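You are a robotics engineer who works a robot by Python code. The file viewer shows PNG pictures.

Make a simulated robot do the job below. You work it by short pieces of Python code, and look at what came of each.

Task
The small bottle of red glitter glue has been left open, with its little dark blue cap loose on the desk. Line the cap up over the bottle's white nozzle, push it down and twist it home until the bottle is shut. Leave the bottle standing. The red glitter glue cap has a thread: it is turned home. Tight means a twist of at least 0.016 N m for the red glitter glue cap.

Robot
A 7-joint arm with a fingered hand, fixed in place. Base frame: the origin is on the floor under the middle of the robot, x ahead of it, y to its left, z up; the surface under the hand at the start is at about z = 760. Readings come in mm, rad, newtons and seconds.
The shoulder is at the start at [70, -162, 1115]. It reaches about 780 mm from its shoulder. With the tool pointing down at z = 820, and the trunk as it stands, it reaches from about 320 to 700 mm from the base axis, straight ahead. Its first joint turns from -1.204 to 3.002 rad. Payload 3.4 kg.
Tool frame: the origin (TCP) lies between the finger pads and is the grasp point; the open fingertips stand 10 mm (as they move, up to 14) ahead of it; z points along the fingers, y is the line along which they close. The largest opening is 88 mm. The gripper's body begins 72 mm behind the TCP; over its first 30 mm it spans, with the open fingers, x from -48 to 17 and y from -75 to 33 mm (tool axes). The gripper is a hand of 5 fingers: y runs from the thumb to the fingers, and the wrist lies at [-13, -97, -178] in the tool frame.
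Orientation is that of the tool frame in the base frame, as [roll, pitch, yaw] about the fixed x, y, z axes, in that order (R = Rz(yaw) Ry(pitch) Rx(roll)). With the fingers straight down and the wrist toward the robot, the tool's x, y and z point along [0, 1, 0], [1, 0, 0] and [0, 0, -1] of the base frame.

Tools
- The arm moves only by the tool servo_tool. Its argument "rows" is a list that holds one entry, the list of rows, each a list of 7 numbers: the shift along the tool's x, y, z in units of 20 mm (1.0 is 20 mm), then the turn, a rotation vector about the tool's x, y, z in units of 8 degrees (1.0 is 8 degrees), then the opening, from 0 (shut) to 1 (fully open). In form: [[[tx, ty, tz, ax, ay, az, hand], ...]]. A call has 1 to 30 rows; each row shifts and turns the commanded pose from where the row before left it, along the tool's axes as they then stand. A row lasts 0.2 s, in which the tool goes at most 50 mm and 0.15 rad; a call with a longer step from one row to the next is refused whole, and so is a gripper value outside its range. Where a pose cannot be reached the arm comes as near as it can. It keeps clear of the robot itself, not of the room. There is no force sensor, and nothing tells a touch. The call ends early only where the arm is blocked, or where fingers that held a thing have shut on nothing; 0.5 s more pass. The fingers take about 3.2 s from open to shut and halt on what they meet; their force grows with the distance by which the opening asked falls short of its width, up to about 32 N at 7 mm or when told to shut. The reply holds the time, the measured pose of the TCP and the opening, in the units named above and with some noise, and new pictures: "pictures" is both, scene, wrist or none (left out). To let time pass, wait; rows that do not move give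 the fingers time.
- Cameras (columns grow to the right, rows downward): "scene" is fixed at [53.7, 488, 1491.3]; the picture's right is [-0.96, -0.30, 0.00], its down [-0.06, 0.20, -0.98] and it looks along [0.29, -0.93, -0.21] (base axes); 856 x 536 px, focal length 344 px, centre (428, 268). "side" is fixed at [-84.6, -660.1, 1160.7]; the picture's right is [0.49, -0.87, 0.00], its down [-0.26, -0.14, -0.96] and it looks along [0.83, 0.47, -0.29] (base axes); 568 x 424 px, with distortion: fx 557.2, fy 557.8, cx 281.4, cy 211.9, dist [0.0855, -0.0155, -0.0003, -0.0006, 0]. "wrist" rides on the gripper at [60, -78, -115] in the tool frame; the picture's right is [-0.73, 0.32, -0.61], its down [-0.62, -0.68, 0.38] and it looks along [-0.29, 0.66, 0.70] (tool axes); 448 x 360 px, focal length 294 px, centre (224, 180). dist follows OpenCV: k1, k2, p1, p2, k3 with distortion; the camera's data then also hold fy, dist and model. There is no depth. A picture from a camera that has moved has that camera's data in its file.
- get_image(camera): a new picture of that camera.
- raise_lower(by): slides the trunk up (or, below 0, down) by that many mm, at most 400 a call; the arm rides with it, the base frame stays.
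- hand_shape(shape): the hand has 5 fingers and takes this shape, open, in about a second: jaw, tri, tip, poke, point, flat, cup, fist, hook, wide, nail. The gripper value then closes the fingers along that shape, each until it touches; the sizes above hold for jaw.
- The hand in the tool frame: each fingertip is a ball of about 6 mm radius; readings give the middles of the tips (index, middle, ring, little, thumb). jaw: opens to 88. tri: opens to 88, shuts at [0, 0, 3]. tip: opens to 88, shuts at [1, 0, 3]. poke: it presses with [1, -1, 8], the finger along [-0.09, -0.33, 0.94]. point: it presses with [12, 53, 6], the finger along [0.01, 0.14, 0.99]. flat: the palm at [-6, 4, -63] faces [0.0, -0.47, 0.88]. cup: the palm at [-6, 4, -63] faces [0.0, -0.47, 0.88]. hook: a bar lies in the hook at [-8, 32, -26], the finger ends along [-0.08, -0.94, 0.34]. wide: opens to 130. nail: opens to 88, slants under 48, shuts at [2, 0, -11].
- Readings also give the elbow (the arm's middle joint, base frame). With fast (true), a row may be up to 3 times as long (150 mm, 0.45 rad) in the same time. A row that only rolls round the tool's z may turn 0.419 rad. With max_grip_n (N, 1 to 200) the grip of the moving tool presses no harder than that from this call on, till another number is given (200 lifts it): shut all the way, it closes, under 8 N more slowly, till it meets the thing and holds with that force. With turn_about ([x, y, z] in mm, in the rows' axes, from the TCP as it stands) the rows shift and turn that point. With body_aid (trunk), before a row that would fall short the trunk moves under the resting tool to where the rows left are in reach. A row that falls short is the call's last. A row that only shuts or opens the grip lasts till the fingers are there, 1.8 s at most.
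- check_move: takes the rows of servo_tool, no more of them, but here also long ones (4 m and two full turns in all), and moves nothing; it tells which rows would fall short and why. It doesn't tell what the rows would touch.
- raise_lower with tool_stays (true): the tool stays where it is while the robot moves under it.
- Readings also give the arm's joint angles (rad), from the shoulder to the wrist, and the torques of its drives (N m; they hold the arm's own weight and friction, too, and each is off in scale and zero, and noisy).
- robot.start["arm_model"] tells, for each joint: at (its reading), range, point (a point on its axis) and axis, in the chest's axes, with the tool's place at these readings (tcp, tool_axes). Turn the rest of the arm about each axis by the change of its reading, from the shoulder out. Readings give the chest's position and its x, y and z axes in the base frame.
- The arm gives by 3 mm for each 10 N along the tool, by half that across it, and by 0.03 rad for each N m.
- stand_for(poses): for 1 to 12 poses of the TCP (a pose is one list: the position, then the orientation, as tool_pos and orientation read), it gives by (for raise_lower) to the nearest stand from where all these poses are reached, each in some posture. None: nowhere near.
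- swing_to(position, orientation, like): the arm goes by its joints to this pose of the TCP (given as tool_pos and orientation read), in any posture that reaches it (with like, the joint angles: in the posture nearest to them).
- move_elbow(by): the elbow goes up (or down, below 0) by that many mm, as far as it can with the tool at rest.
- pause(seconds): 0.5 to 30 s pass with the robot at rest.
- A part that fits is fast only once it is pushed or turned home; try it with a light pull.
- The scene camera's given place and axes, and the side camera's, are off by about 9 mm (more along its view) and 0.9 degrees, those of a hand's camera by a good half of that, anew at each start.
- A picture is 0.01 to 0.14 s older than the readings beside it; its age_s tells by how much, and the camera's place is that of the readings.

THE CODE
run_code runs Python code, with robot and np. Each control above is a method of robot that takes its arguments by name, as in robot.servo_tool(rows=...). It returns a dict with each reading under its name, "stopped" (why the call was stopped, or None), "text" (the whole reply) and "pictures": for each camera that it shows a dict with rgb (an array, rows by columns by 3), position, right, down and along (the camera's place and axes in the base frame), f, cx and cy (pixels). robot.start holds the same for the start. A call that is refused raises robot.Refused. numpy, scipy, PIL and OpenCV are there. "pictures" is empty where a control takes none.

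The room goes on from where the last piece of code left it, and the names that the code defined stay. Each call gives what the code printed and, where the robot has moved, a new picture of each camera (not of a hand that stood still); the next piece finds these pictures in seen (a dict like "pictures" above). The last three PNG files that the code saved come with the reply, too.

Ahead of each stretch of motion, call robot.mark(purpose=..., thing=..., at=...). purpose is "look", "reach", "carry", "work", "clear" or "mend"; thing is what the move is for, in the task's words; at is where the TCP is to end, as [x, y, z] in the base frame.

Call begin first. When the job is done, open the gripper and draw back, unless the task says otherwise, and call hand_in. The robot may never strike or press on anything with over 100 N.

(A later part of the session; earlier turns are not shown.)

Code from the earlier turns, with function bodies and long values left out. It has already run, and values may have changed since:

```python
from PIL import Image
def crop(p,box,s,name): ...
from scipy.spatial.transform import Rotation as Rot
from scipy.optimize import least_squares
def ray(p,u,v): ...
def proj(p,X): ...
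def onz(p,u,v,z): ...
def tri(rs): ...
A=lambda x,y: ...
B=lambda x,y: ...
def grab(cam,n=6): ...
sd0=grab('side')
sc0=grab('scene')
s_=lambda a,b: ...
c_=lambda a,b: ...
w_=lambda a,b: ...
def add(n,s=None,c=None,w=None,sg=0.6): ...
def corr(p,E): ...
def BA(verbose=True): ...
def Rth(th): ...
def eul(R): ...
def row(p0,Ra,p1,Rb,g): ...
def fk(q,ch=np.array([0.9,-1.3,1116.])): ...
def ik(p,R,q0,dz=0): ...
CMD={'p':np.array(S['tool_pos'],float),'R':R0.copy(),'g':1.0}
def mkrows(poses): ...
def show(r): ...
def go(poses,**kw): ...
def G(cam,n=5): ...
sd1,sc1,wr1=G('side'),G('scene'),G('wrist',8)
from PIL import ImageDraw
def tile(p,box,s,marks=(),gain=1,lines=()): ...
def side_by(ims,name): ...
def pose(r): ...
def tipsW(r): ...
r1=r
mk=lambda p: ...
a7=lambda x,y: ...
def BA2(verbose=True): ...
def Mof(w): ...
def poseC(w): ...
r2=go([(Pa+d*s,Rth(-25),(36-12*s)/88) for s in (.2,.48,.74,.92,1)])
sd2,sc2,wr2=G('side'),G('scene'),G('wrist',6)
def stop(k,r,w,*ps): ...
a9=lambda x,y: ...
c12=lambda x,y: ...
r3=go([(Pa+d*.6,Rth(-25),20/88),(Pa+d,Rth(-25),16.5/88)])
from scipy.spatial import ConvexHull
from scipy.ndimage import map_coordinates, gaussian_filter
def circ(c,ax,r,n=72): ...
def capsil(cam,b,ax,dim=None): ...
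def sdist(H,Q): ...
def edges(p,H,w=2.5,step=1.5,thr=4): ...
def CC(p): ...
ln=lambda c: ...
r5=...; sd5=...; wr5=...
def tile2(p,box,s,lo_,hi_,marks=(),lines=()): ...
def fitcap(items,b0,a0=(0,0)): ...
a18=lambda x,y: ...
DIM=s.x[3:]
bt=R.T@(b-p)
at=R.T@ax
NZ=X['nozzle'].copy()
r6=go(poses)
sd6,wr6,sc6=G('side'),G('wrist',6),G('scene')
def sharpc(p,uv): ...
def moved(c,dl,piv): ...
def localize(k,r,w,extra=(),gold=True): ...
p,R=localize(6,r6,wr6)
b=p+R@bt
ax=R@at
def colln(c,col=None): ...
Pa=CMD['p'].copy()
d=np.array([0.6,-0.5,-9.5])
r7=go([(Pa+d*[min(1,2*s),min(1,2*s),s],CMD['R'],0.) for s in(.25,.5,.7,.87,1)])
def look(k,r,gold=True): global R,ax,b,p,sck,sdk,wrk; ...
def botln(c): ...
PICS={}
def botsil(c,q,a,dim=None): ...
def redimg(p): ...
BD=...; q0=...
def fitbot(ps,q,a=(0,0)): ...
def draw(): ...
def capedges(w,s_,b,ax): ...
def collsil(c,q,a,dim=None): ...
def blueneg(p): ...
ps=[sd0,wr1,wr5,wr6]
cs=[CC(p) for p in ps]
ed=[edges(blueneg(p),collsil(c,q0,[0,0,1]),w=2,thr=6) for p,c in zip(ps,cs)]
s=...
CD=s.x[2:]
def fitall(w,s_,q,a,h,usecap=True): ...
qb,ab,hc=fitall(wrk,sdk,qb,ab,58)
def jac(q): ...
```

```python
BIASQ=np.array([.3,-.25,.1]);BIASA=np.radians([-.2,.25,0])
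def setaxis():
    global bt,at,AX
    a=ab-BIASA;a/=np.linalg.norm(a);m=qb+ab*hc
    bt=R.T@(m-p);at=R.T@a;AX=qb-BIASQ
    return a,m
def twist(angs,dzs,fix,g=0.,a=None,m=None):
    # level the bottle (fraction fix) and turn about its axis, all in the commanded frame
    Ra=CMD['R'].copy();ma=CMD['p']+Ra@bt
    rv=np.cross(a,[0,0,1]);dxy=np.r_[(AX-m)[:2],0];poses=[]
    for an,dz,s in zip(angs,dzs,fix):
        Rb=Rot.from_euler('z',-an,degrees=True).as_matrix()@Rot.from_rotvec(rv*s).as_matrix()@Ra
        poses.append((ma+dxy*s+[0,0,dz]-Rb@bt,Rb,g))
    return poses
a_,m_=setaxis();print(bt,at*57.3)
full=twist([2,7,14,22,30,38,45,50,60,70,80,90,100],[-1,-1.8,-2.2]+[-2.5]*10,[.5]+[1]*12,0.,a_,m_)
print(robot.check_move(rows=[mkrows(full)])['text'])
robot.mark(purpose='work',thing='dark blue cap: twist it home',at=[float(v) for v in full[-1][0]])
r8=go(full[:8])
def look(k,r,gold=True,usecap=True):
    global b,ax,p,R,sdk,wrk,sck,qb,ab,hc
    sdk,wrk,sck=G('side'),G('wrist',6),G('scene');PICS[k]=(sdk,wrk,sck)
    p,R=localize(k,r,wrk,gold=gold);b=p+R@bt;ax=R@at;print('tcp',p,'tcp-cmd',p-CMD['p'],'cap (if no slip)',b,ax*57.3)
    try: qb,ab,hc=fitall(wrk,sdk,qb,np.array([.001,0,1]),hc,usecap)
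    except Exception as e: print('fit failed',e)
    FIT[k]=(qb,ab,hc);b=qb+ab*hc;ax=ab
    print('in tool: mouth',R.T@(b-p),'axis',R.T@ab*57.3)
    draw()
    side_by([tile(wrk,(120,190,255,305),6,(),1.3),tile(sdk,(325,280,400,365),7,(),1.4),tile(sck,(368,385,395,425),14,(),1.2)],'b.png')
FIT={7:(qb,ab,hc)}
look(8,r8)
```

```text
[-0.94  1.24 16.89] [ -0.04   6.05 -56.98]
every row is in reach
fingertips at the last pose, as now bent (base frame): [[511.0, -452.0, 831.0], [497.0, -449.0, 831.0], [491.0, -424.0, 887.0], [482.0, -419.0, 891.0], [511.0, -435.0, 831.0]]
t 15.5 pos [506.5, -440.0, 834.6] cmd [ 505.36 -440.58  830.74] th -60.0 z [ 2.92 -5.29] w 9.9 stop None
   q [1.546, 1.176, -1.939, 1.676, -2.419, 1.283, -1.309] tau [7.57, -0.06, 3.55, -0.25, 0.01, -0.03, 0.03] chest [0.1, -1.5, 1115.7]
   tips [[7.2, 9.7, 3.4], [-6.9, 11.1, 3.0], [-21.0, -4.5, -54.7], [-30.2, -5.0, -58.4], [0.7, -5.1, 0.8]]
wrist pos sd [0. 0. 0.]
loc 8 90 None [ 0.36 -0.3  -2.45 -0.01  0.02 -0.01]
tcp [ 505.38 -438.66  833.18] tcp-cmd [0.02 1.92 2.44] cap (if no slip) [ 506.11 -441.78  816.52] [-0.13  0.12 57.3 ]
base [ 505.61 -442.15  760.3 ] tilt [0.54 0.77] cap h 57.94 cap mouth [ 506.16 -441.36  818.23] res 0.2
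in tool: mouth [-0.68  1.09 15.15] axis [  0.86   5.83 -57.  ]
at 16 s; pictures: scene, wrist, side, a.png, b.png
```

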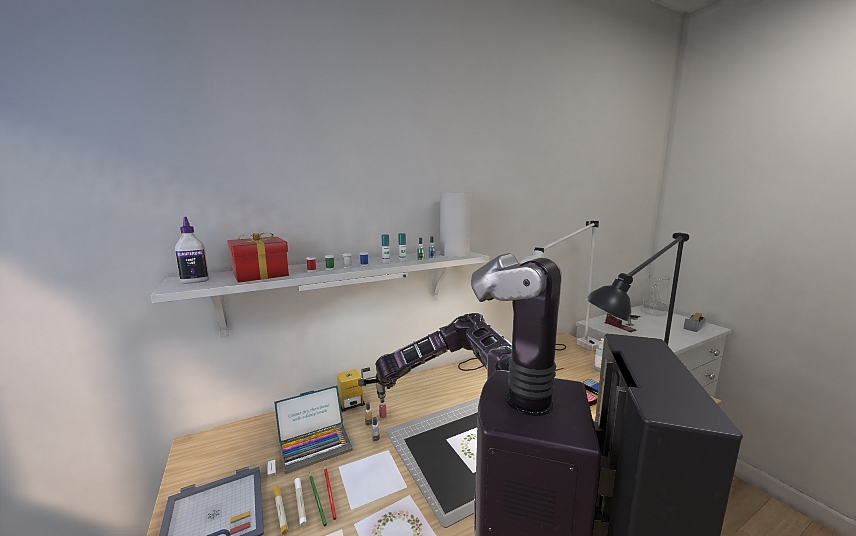

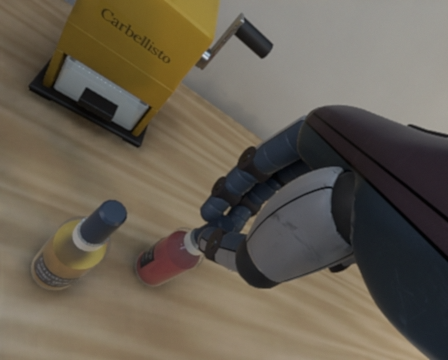

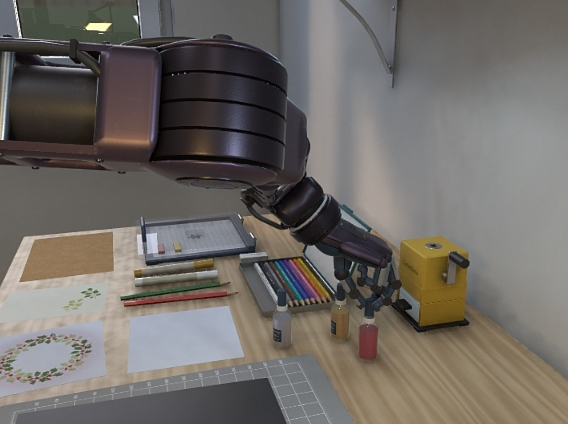

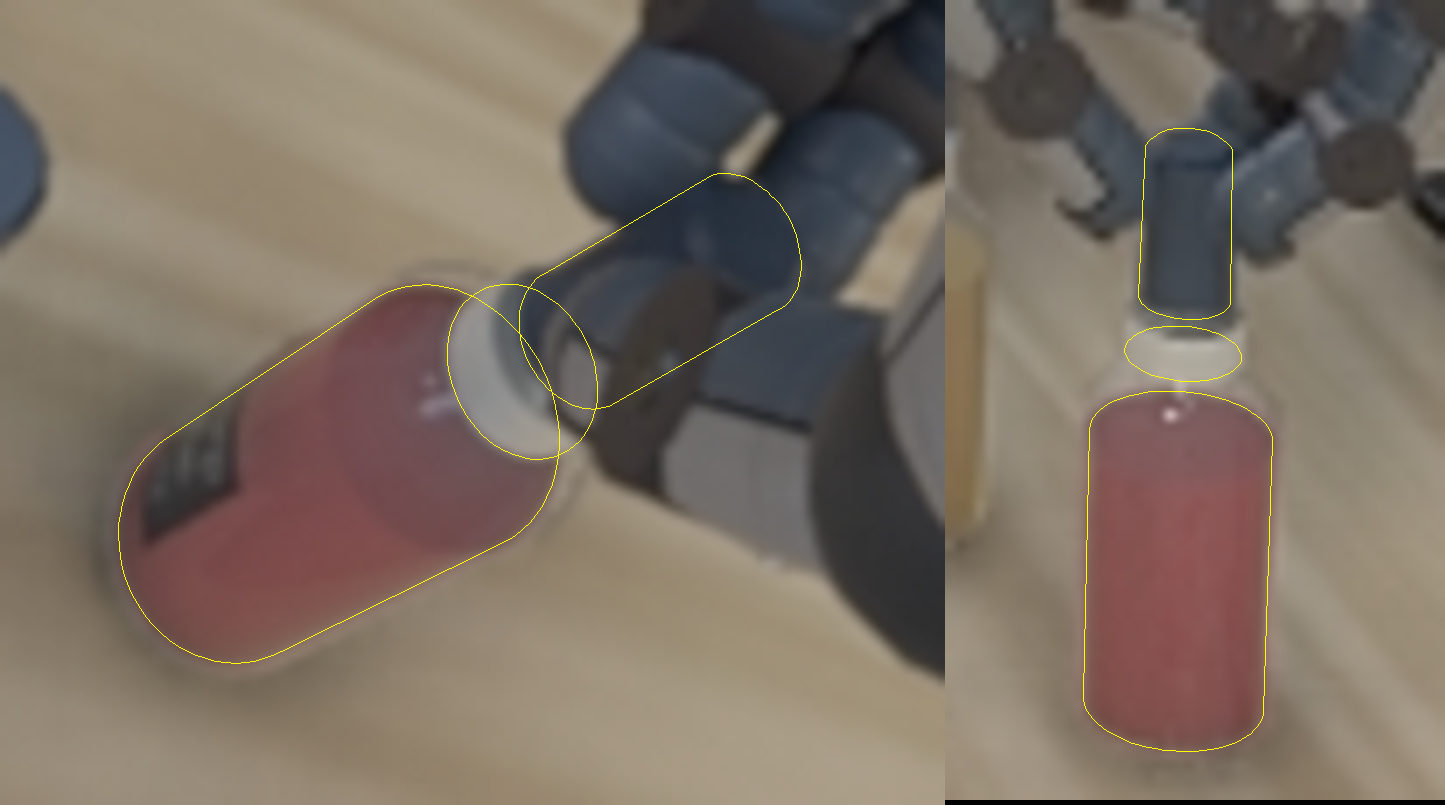

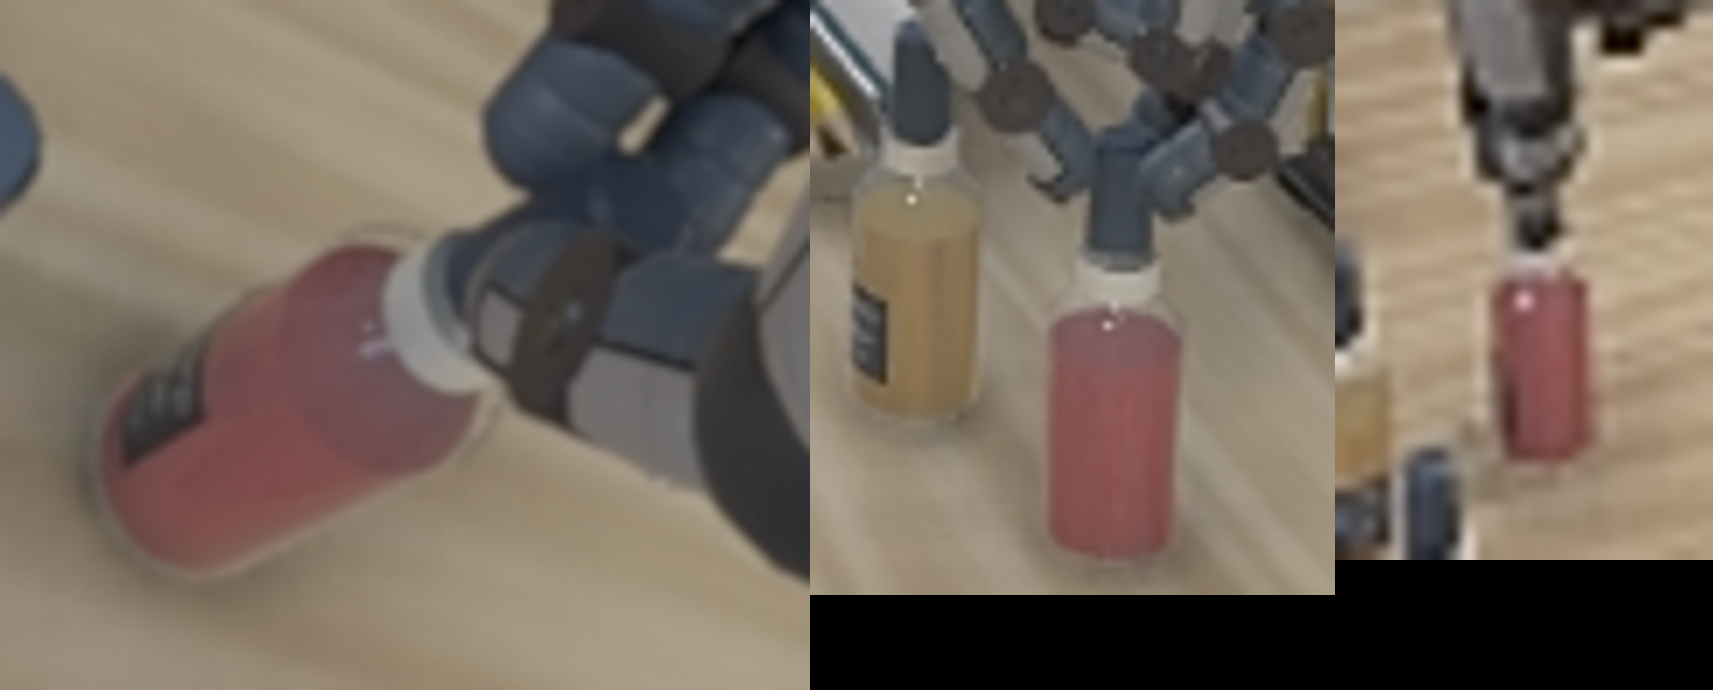

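```python
r9=go(full[8:]);print(r9['text'].split('\n')[-4])
look(9,r9)
def unwrap(w,q,a,r=12.3,angs=np.arange(-90,270,.5),zs=np.arange(40,0,-.2)):
    c=CC(w);u=np.array([1,0,0])-a*a[0];u/=np.linalg.norm(u);v=np.cross(a,u);t=np.radians(angs)
    n=np.outer(np.cos(t),u)+np.outer(np.sin(t),v);P=q+r*n[None]+zs[:,None,None]*a
    uv=proj(c,P.reshape(-1,3));im=np.stack([map_coordinates(w['f32'][...,i],[uv[:,1]-.5,uv[:,0]-.5],order=3) for i in range(3)],-1).reshape(len(zs),len(angs),3)
    im[:,(n@(c['position']-q-20*a))<r]=0;return im
def unw(ks,name='c.png'):
    ims=[unwrap(PICS[k][1],*FIT[k][:2]) for k in ks];im=Image.fromarray(np.clip(np.vstack(ims)*1.7,0,255).astype(np.uint8));im=im.resize((1440,im.height));d=ImageDraw.Draw(im)
    for an in range(-90,270,30):d.line([(an+90)*4,0,(an+90)*4,im.height],fill='gray');d.text(((an+90)*4+2,2),str(an),fill='white')
    im.save(name)
unw([7,8,9])
```

```text
t 17.0 pos [509.4, -439.1, 834.2] cmd [ 507.94 -441.16  830.74] th -109.9 z [-1.89 -5.74] w 8.3 stop None
   q [1.784, 0.695, -2.519, 1.173, -1.641, 1.424, -0.759] tau [10.23, -1.37, 2.37, -1.92, 0.11, -0.03, 0.0] chest [1.2, -2.3, 1114.0]
   tips [[8.1, 8.8, 3.4], [-8.1, 10.1, 2.6], [-21.0, -4.5, -54.7], [-30.2, -5.0, -58.4], [0.7, -5.1, 0.8]]
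joints allow a turn about the tool's z of: [0.0, -1.745]
wrist pos sd [0. 0. 0.]
loc 9 100 None [-1.29 -1.   -1.72 -0.06 -0.03  0.01]
tcp [ 507.86 -439.2   832.15] tcp-cmd [-0.07  1.96  1.41] cap (if no slip) [ 506.01 -441.77  815.49] [-0.24  0.21 57.3 ]
base [ 505.24 -441.69  760.29] tilt [0.75 0.4 ] cap h 57.51 cap mouth [ 506.   -441.28  817.79] res 0.21
in tool: mouth [-1.1   1.04 14.55] axis [  0.82   5.54 -57.03]
at 17 s; pictures: scene, wrist, side, a.png, b.png, c.png
```

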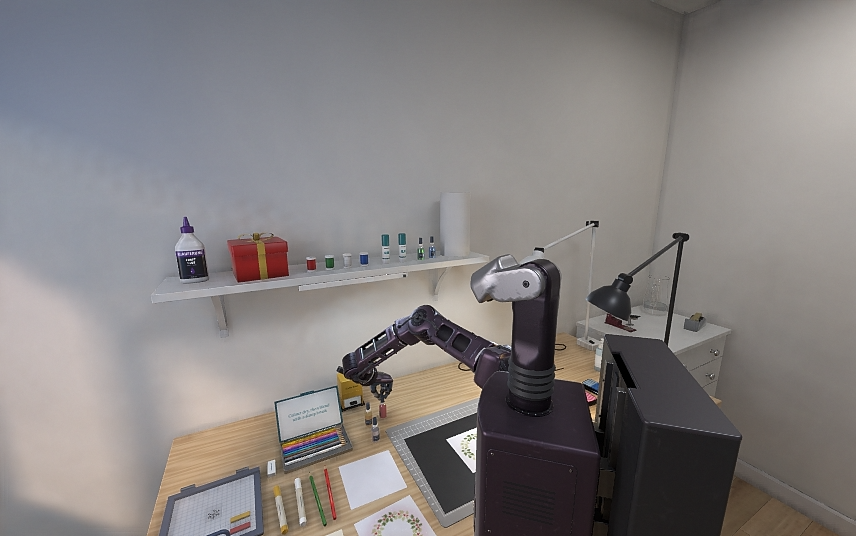

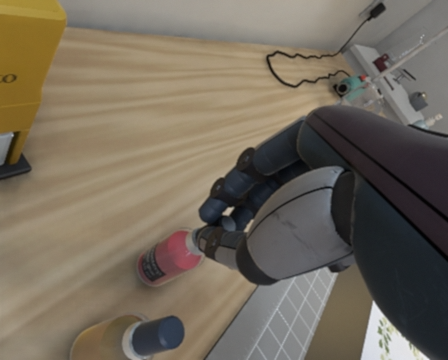

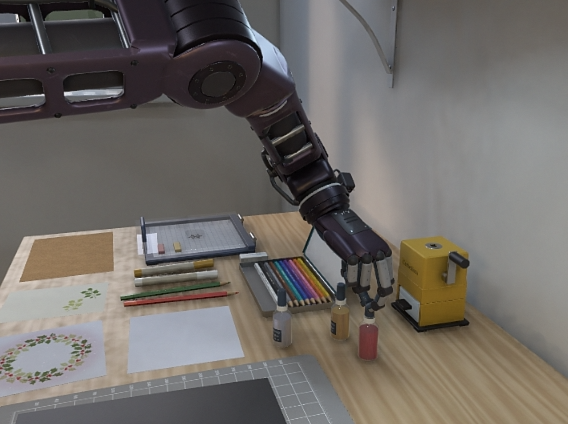

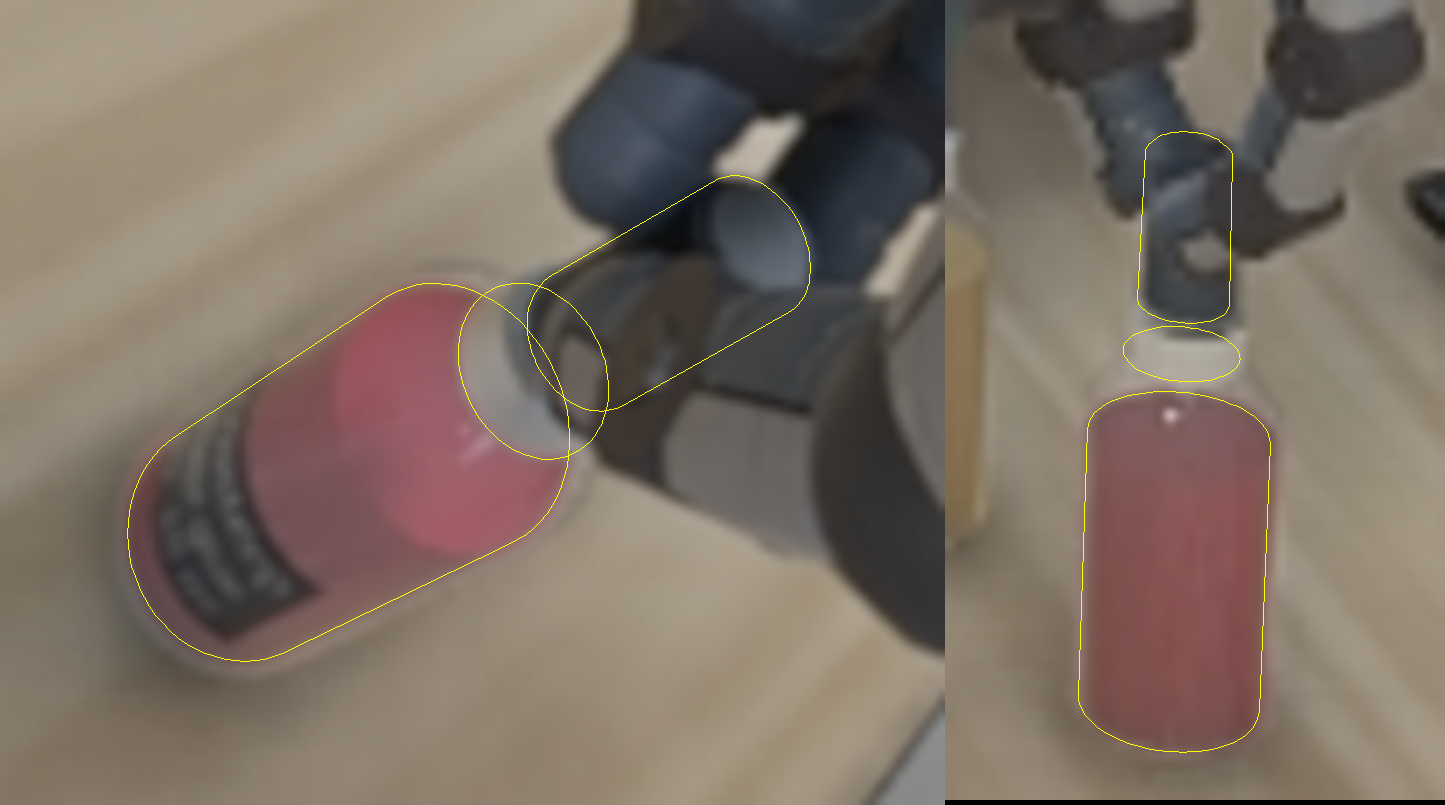

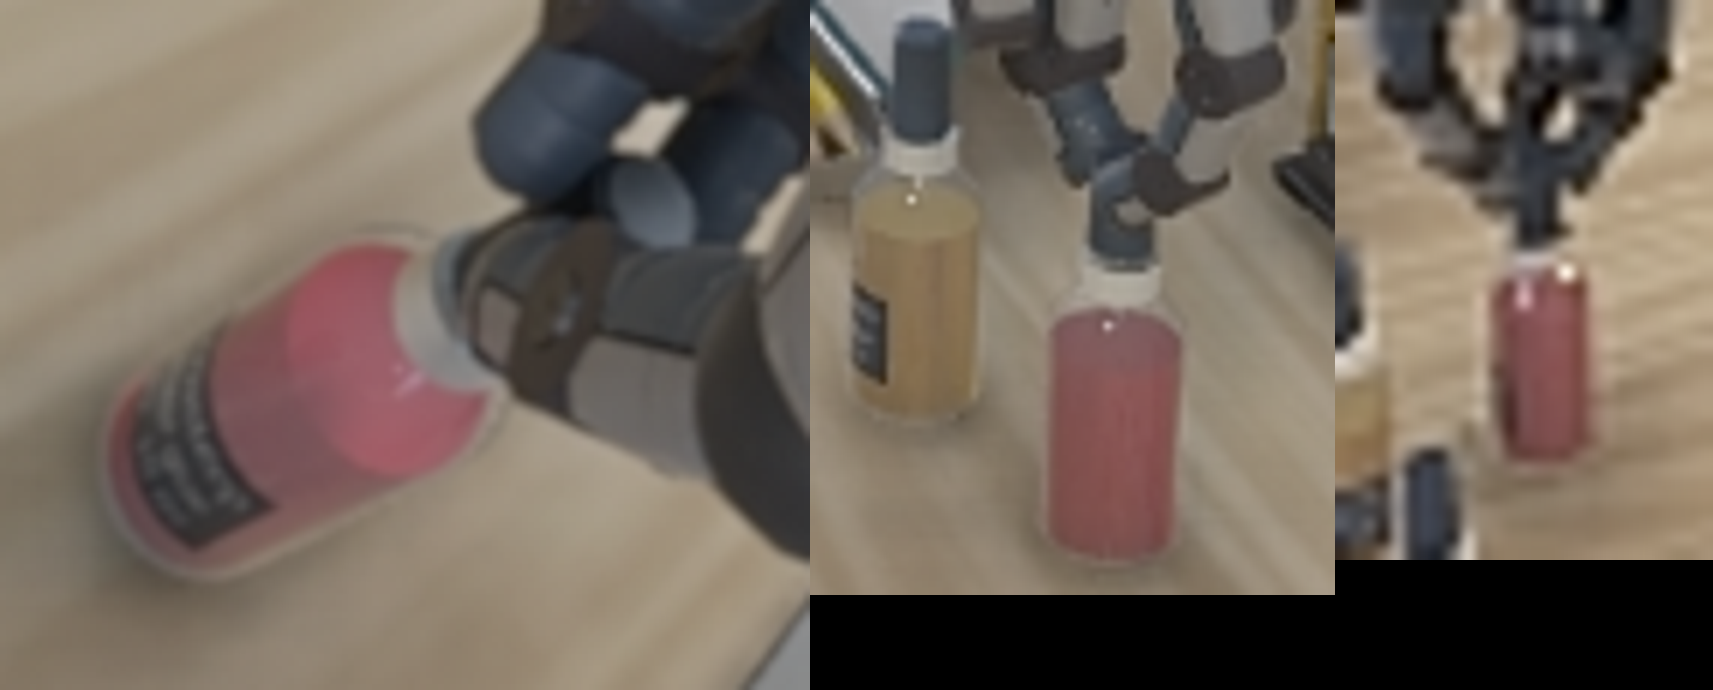

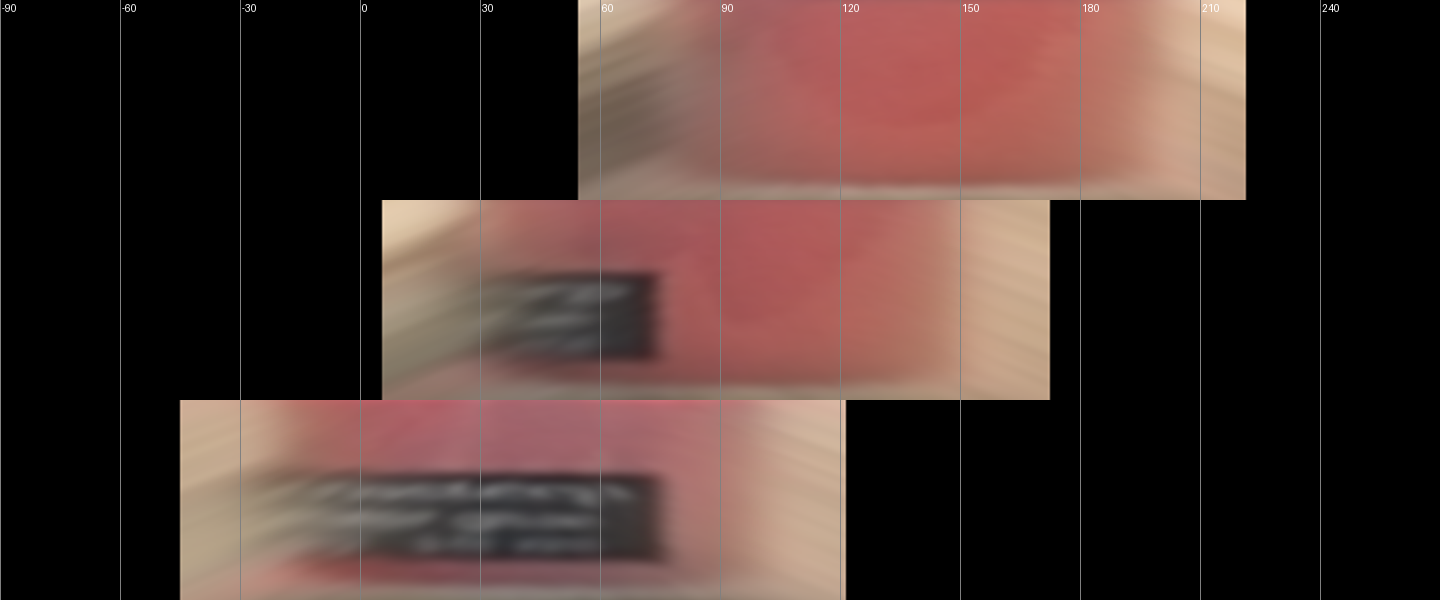

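```python
AXC=np.array([505.9,-441.7,0])-[0,1.9,0]     # bottle axis in the commanded frame
GT=np.array([-0.7,2.2,3.0])                  # grip point on the cap's axis, tool frame
RT=Rth(-110).T@CMD['R']                      # the hand's lean
print('now grip pt',CMD['p']+CMD['R']@GT)
ZG=(CMD['p']+CMD['R']@GT)[2]
def P(th,dz,g):
    Rb=Rth(th)@RT;return (AXC+[0,0,ZG+dz]-Rb@GT,Rb,g)
def ramp(a0,a1,step=8.4):
    n=int(np.ceil(abs(a1-a0)/step+1));w=np.ones(n);w[0]=w[-1]=.5;return a0+(a1-a0)*np.cumsum(w)/w.sum()
OP=27/88
ths=ramp(-110,-5)
back=[(CMD['p'],CMD['R'],OP)]+[P(t,1.5*min(1,(i+1)/6),OP) for i,t in enumerate(ths)]
c=robot.check_move(rows=[mkrows(back)])['text'];print(c)
if c.startswith('every row'):
    robot.mark(purpose='reach',thing='dark blue cap: new grip for the next twist',at=[float(v) for v in back[-1][0]])
    r10=go(back);look(10,r10)
```

```text
now grip pt [ 506.42 -443.26  827.99]
every row is in reach
fingertips at the last pose, as now bent (base frame): [[512.0, -435.0, 832.0], [512.0, -451.0, 833.0], [491.0, -462.0, 889.0], [489.0, -472.0, 892.0], [497.0, -441.0, 833.0]]
t 21.8 pos [501.6, -441.5, 833.0] cmd [ 503.47 -442.68  832.24] th -5.0 z [ 5.89 -0.63] w 28.5 stop None
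   q [1.869, 1.379, -2.325, 1.616, -2.032, 0.429, -2.466] tau [7.0, -2.77, 5.08, -0.38, -0.21, -0.35, 0.02] chest [0.5, -2.9, 1112.0]
   tips [[7.9, 20.0, 3.3], [-7.3, 18.6, 2.9], [-20.9, -6.1, -45.4], [-31.4, -7.4, -52.4], [0.2, -20.3, 2.0]]
wrist pos sd [0. 0. 0.]
loc 10 75 None [ 0.48  1.45 -0.61  0.01  0.    0.  ]
tcp [ 502.21 -440.22  833.44] tcp-cmd [-1.26  2.46  1.2 ] cap (if no slip) [ 505.09 -441.43  816.77] [ 0.15  0.02 57.3 ]
base [ 505.99 -442.06  760.37] tilt [-0.05  0.38] cap h 57.88 cap mouth [ 505.94 -441.68  818.24] res 0.13
in tool: mouth [-1.1   2.26 15.51] axis [  0.3    5.83 -57.  ]
at 22 s; pictures: scene, wrist, side, a.png, b.png
```

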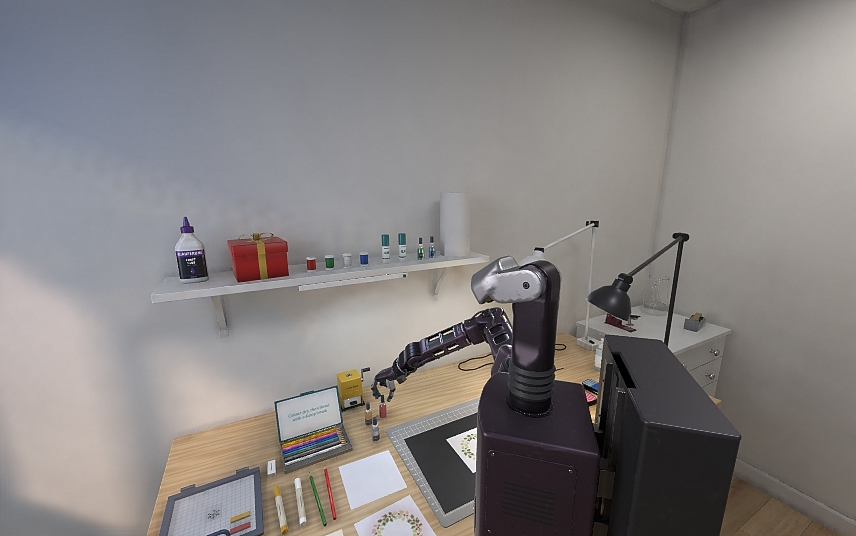

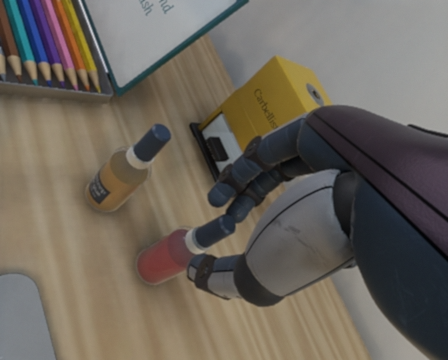

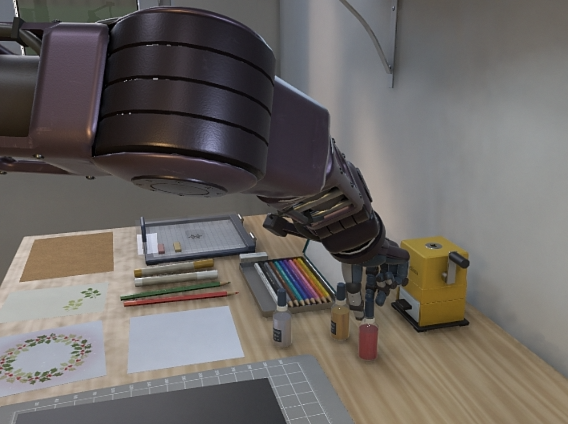

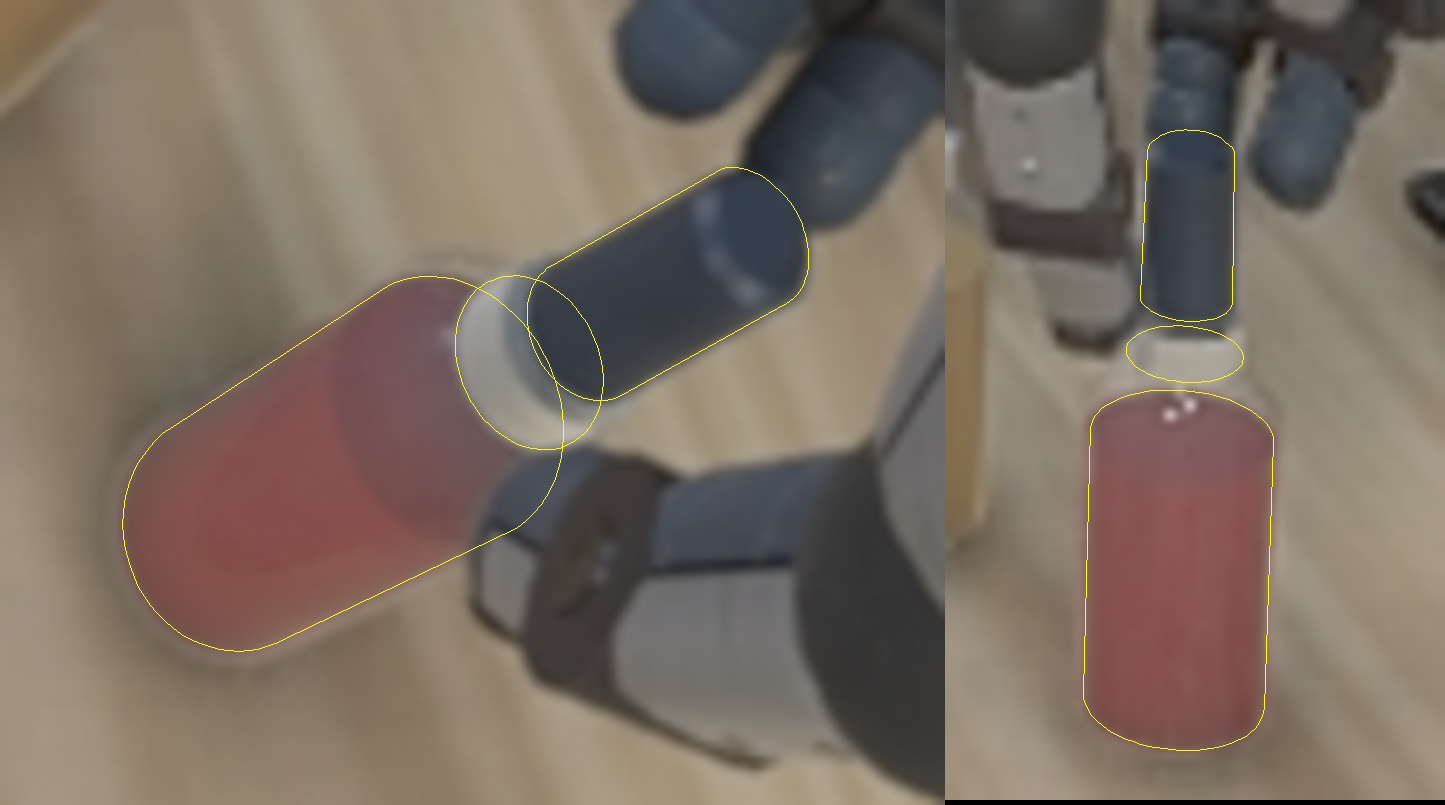

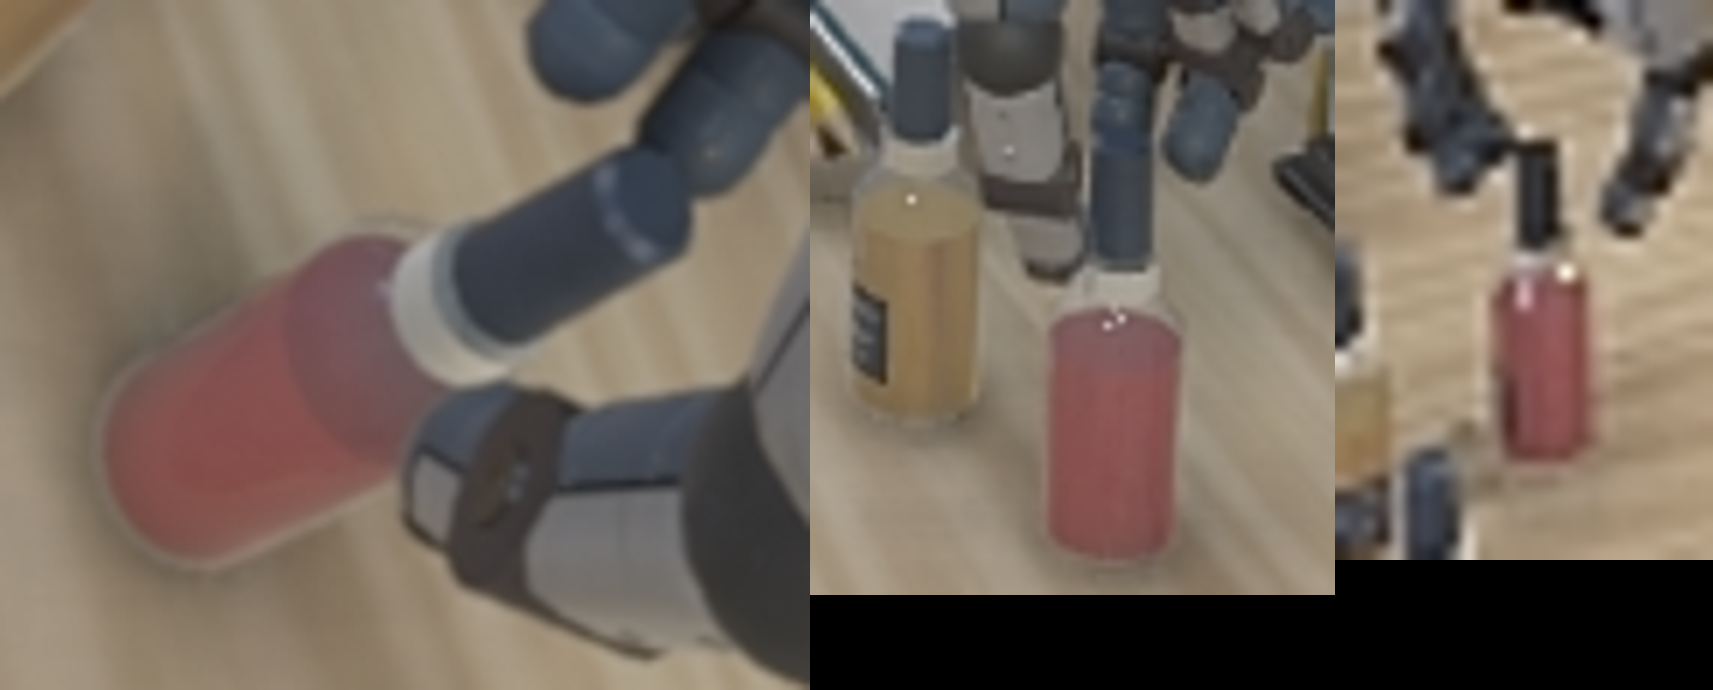

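```python
def offs():
    m=R.T@(b-p);a=R.T@ab;g=m+a*(3-m[2])/a[2];d=R@(g-GT);d[2]=0;print('grip pt in tool',g,'shift',d);return d
dc=offs()
r11=go([(CMD['p']+dc,CMD['R'],OP),(CMD['p']+dc,CMD['R'],0.)],max_grip_n=10);look(11,r11)
```

```text
grip pt in tool [-1.04  3.54  3.  ] shift [ 1.29 -0.45  0.  ]
t 23.9 pos [503.8, -442.7, 832.8] cmd [ 504.77 -443.13  832.24] th -5.0 z [ 5.89 -0.63] w 4.7 stop None
   q [1.869, 1.375, -2.325, 1.609, -2.021, 0.428, -2.473] tau [7.13, -3.71, 5.05, -1.03, -0.11, -0.43, -0.01] chest [0.5, -2.9, 1112.0]
   tips [[7.5, 8.0, 2.8], [-6.1, 4.3, 2.7], [-21.0, -6.6, -50.5], [-30.8, -6.4, -55.7], [0.2, -10.1, 1.8]]
wrist pos sd [0. 0. 0.]
loc 11 76 None [ 0.11  0.96 -0.38 -0.    0.01  0.  ]
tcp [ 503.32 -441.04  833.11] tcp-cmd [-1.45  2.09  0.87] cap (if no slip) [ 506.21 -442.24  816.43] [ 0.12 -0.06 57.3 ]
base [ 505.94 -441.24  760.98] tilt [-2.23  1.66] cap h 61.84 cap mouth [ 503.53 -439.45  822.75] res 0.16
in tool: mouth [ 1.6  -1.01 10.31] axis [  1.46   3.57 -57.17]
at 24 s; pictures: scene, wrist, side, a.png, b.png
```

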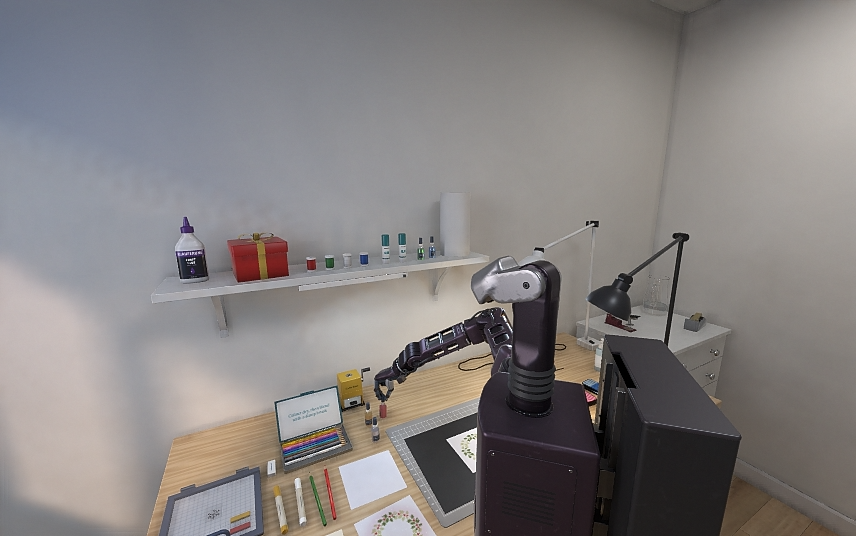

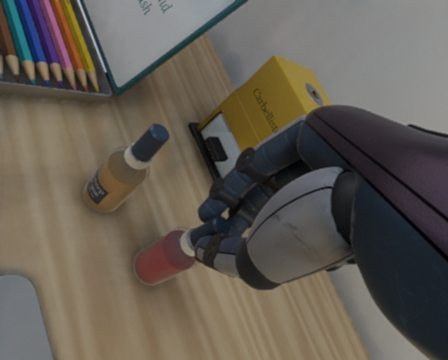

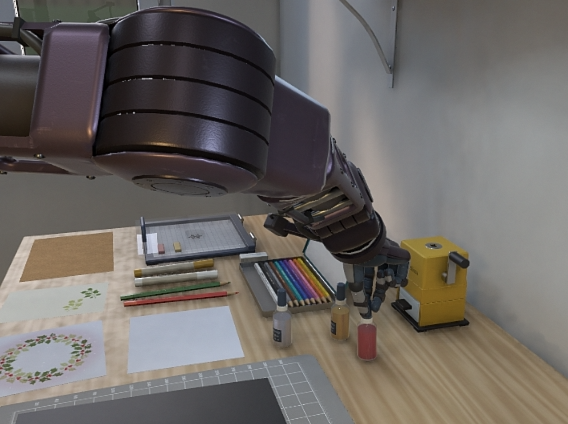

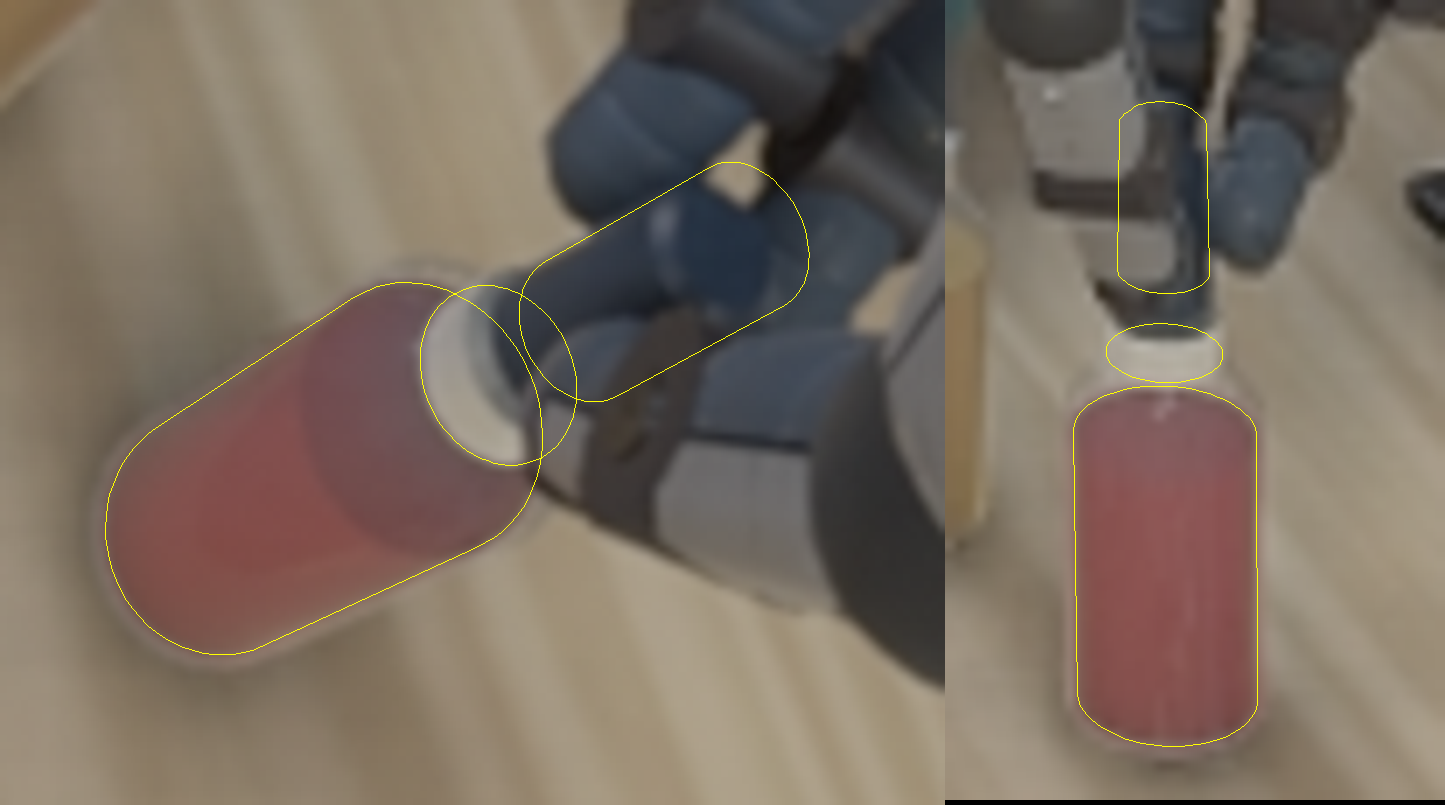

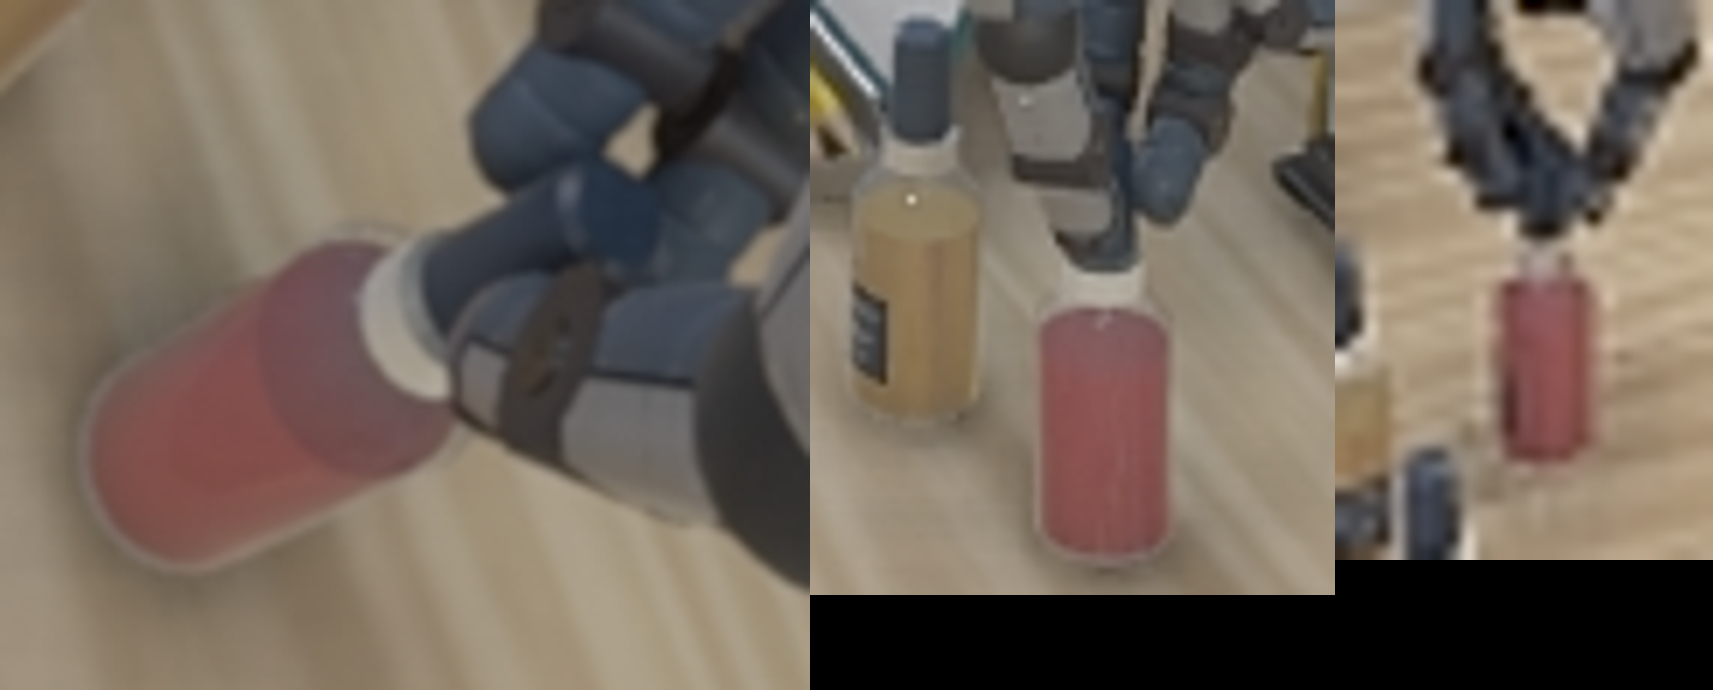

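```python
qb,ab,hc=fitall(wrk,sdk,qb,ab,57.9);FIT[11]=(qb,ab,hc)
BIASA=np.radians([-.1,.3,0]);BIASQ=np.array([.1,-.25,.1])
a_,m_=setaxis();print(bt,at*57.3)
full=twist([1,4,10,18,26,34,42,50,55,60,68,76,84,92,100,105],[-.8,-1.7,-2.4]+[-2.7]*6+[-3]*7,[.4,.8]+[1]*14,0.,a_,m_)
print(robot.check_move(rows=[mkrows(full)])['text'])
robot.mark(purpose='work',thing='dark blue cap: twist it home',at=[float(v) for v in full[-1][0]])
if abs(hc-57.9)<1:
    r12=go(full[:9]);look(12,r12);unw([8,9,12])
```

```text
base [ 505.94 -441.28  760.96] tilt [-2.18  1.71] cap h 57.83 cap mouth [ 503.73 -439.56  818.72] res 0.13
[ 1.51 -1.21 14.34] [  1.22   3.74 -57.16]
every row is in reach
fingertips at the last pose, as now bent (base frame): [[509.0, -452.0, 829.0], [496.0, -442.0, 828.0], [487.0, -425.0, 881.0], [479.0, -422.0, 886.0], [508.0, -433.0, 828.0]]
t 26.4 pos [504.5, -441.1, 833.3] cmd [ 505.84 -444.27  829.51] th -60.1 z [ 3.23 -2.74] w 3.0 stop None
   q [1.693, 1.175, -2.114, 1.665, -2.342, 1.203, -1.292] tau [7.93, -1.59, 3.95, -0.9, -0.19, 0.12, 0.01] chest [-0.5, -2.1, 1109.6]
   tips [[6.7, 8.1, 2.8], [-7.0, 1.9, 2.5], [-21.0, -3.9, -54.1], [-31.3, -4.8, -59.1], [0.5, -9.2, 2.0]]
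wrist pos sd [0. 0. 0.]
loc 12 89 None [ 0.61 -1.06 -2.42 -0.04  0.02 -0.01]
tcp [ 504.67 -441.98  830.23] tcp-cmd [-1.17  2.29  0.73] cap (if no slip) [ 506.16 -440.89  815.88] [-0.17  0.21 57.3 ]
base [ 505.92 -439.76  760.48] tilt [0.83 0.19] cap h 61.90 cap mouth [ 506.81 -439.56  822.37] res 0.22
in tool: mouth [ 2.88 -1.59  7.84] axis [  2.08   4.24 -57.1 ]
at 26 s; pictures: scene, wrist, side, a.png, b.png, c.png
```

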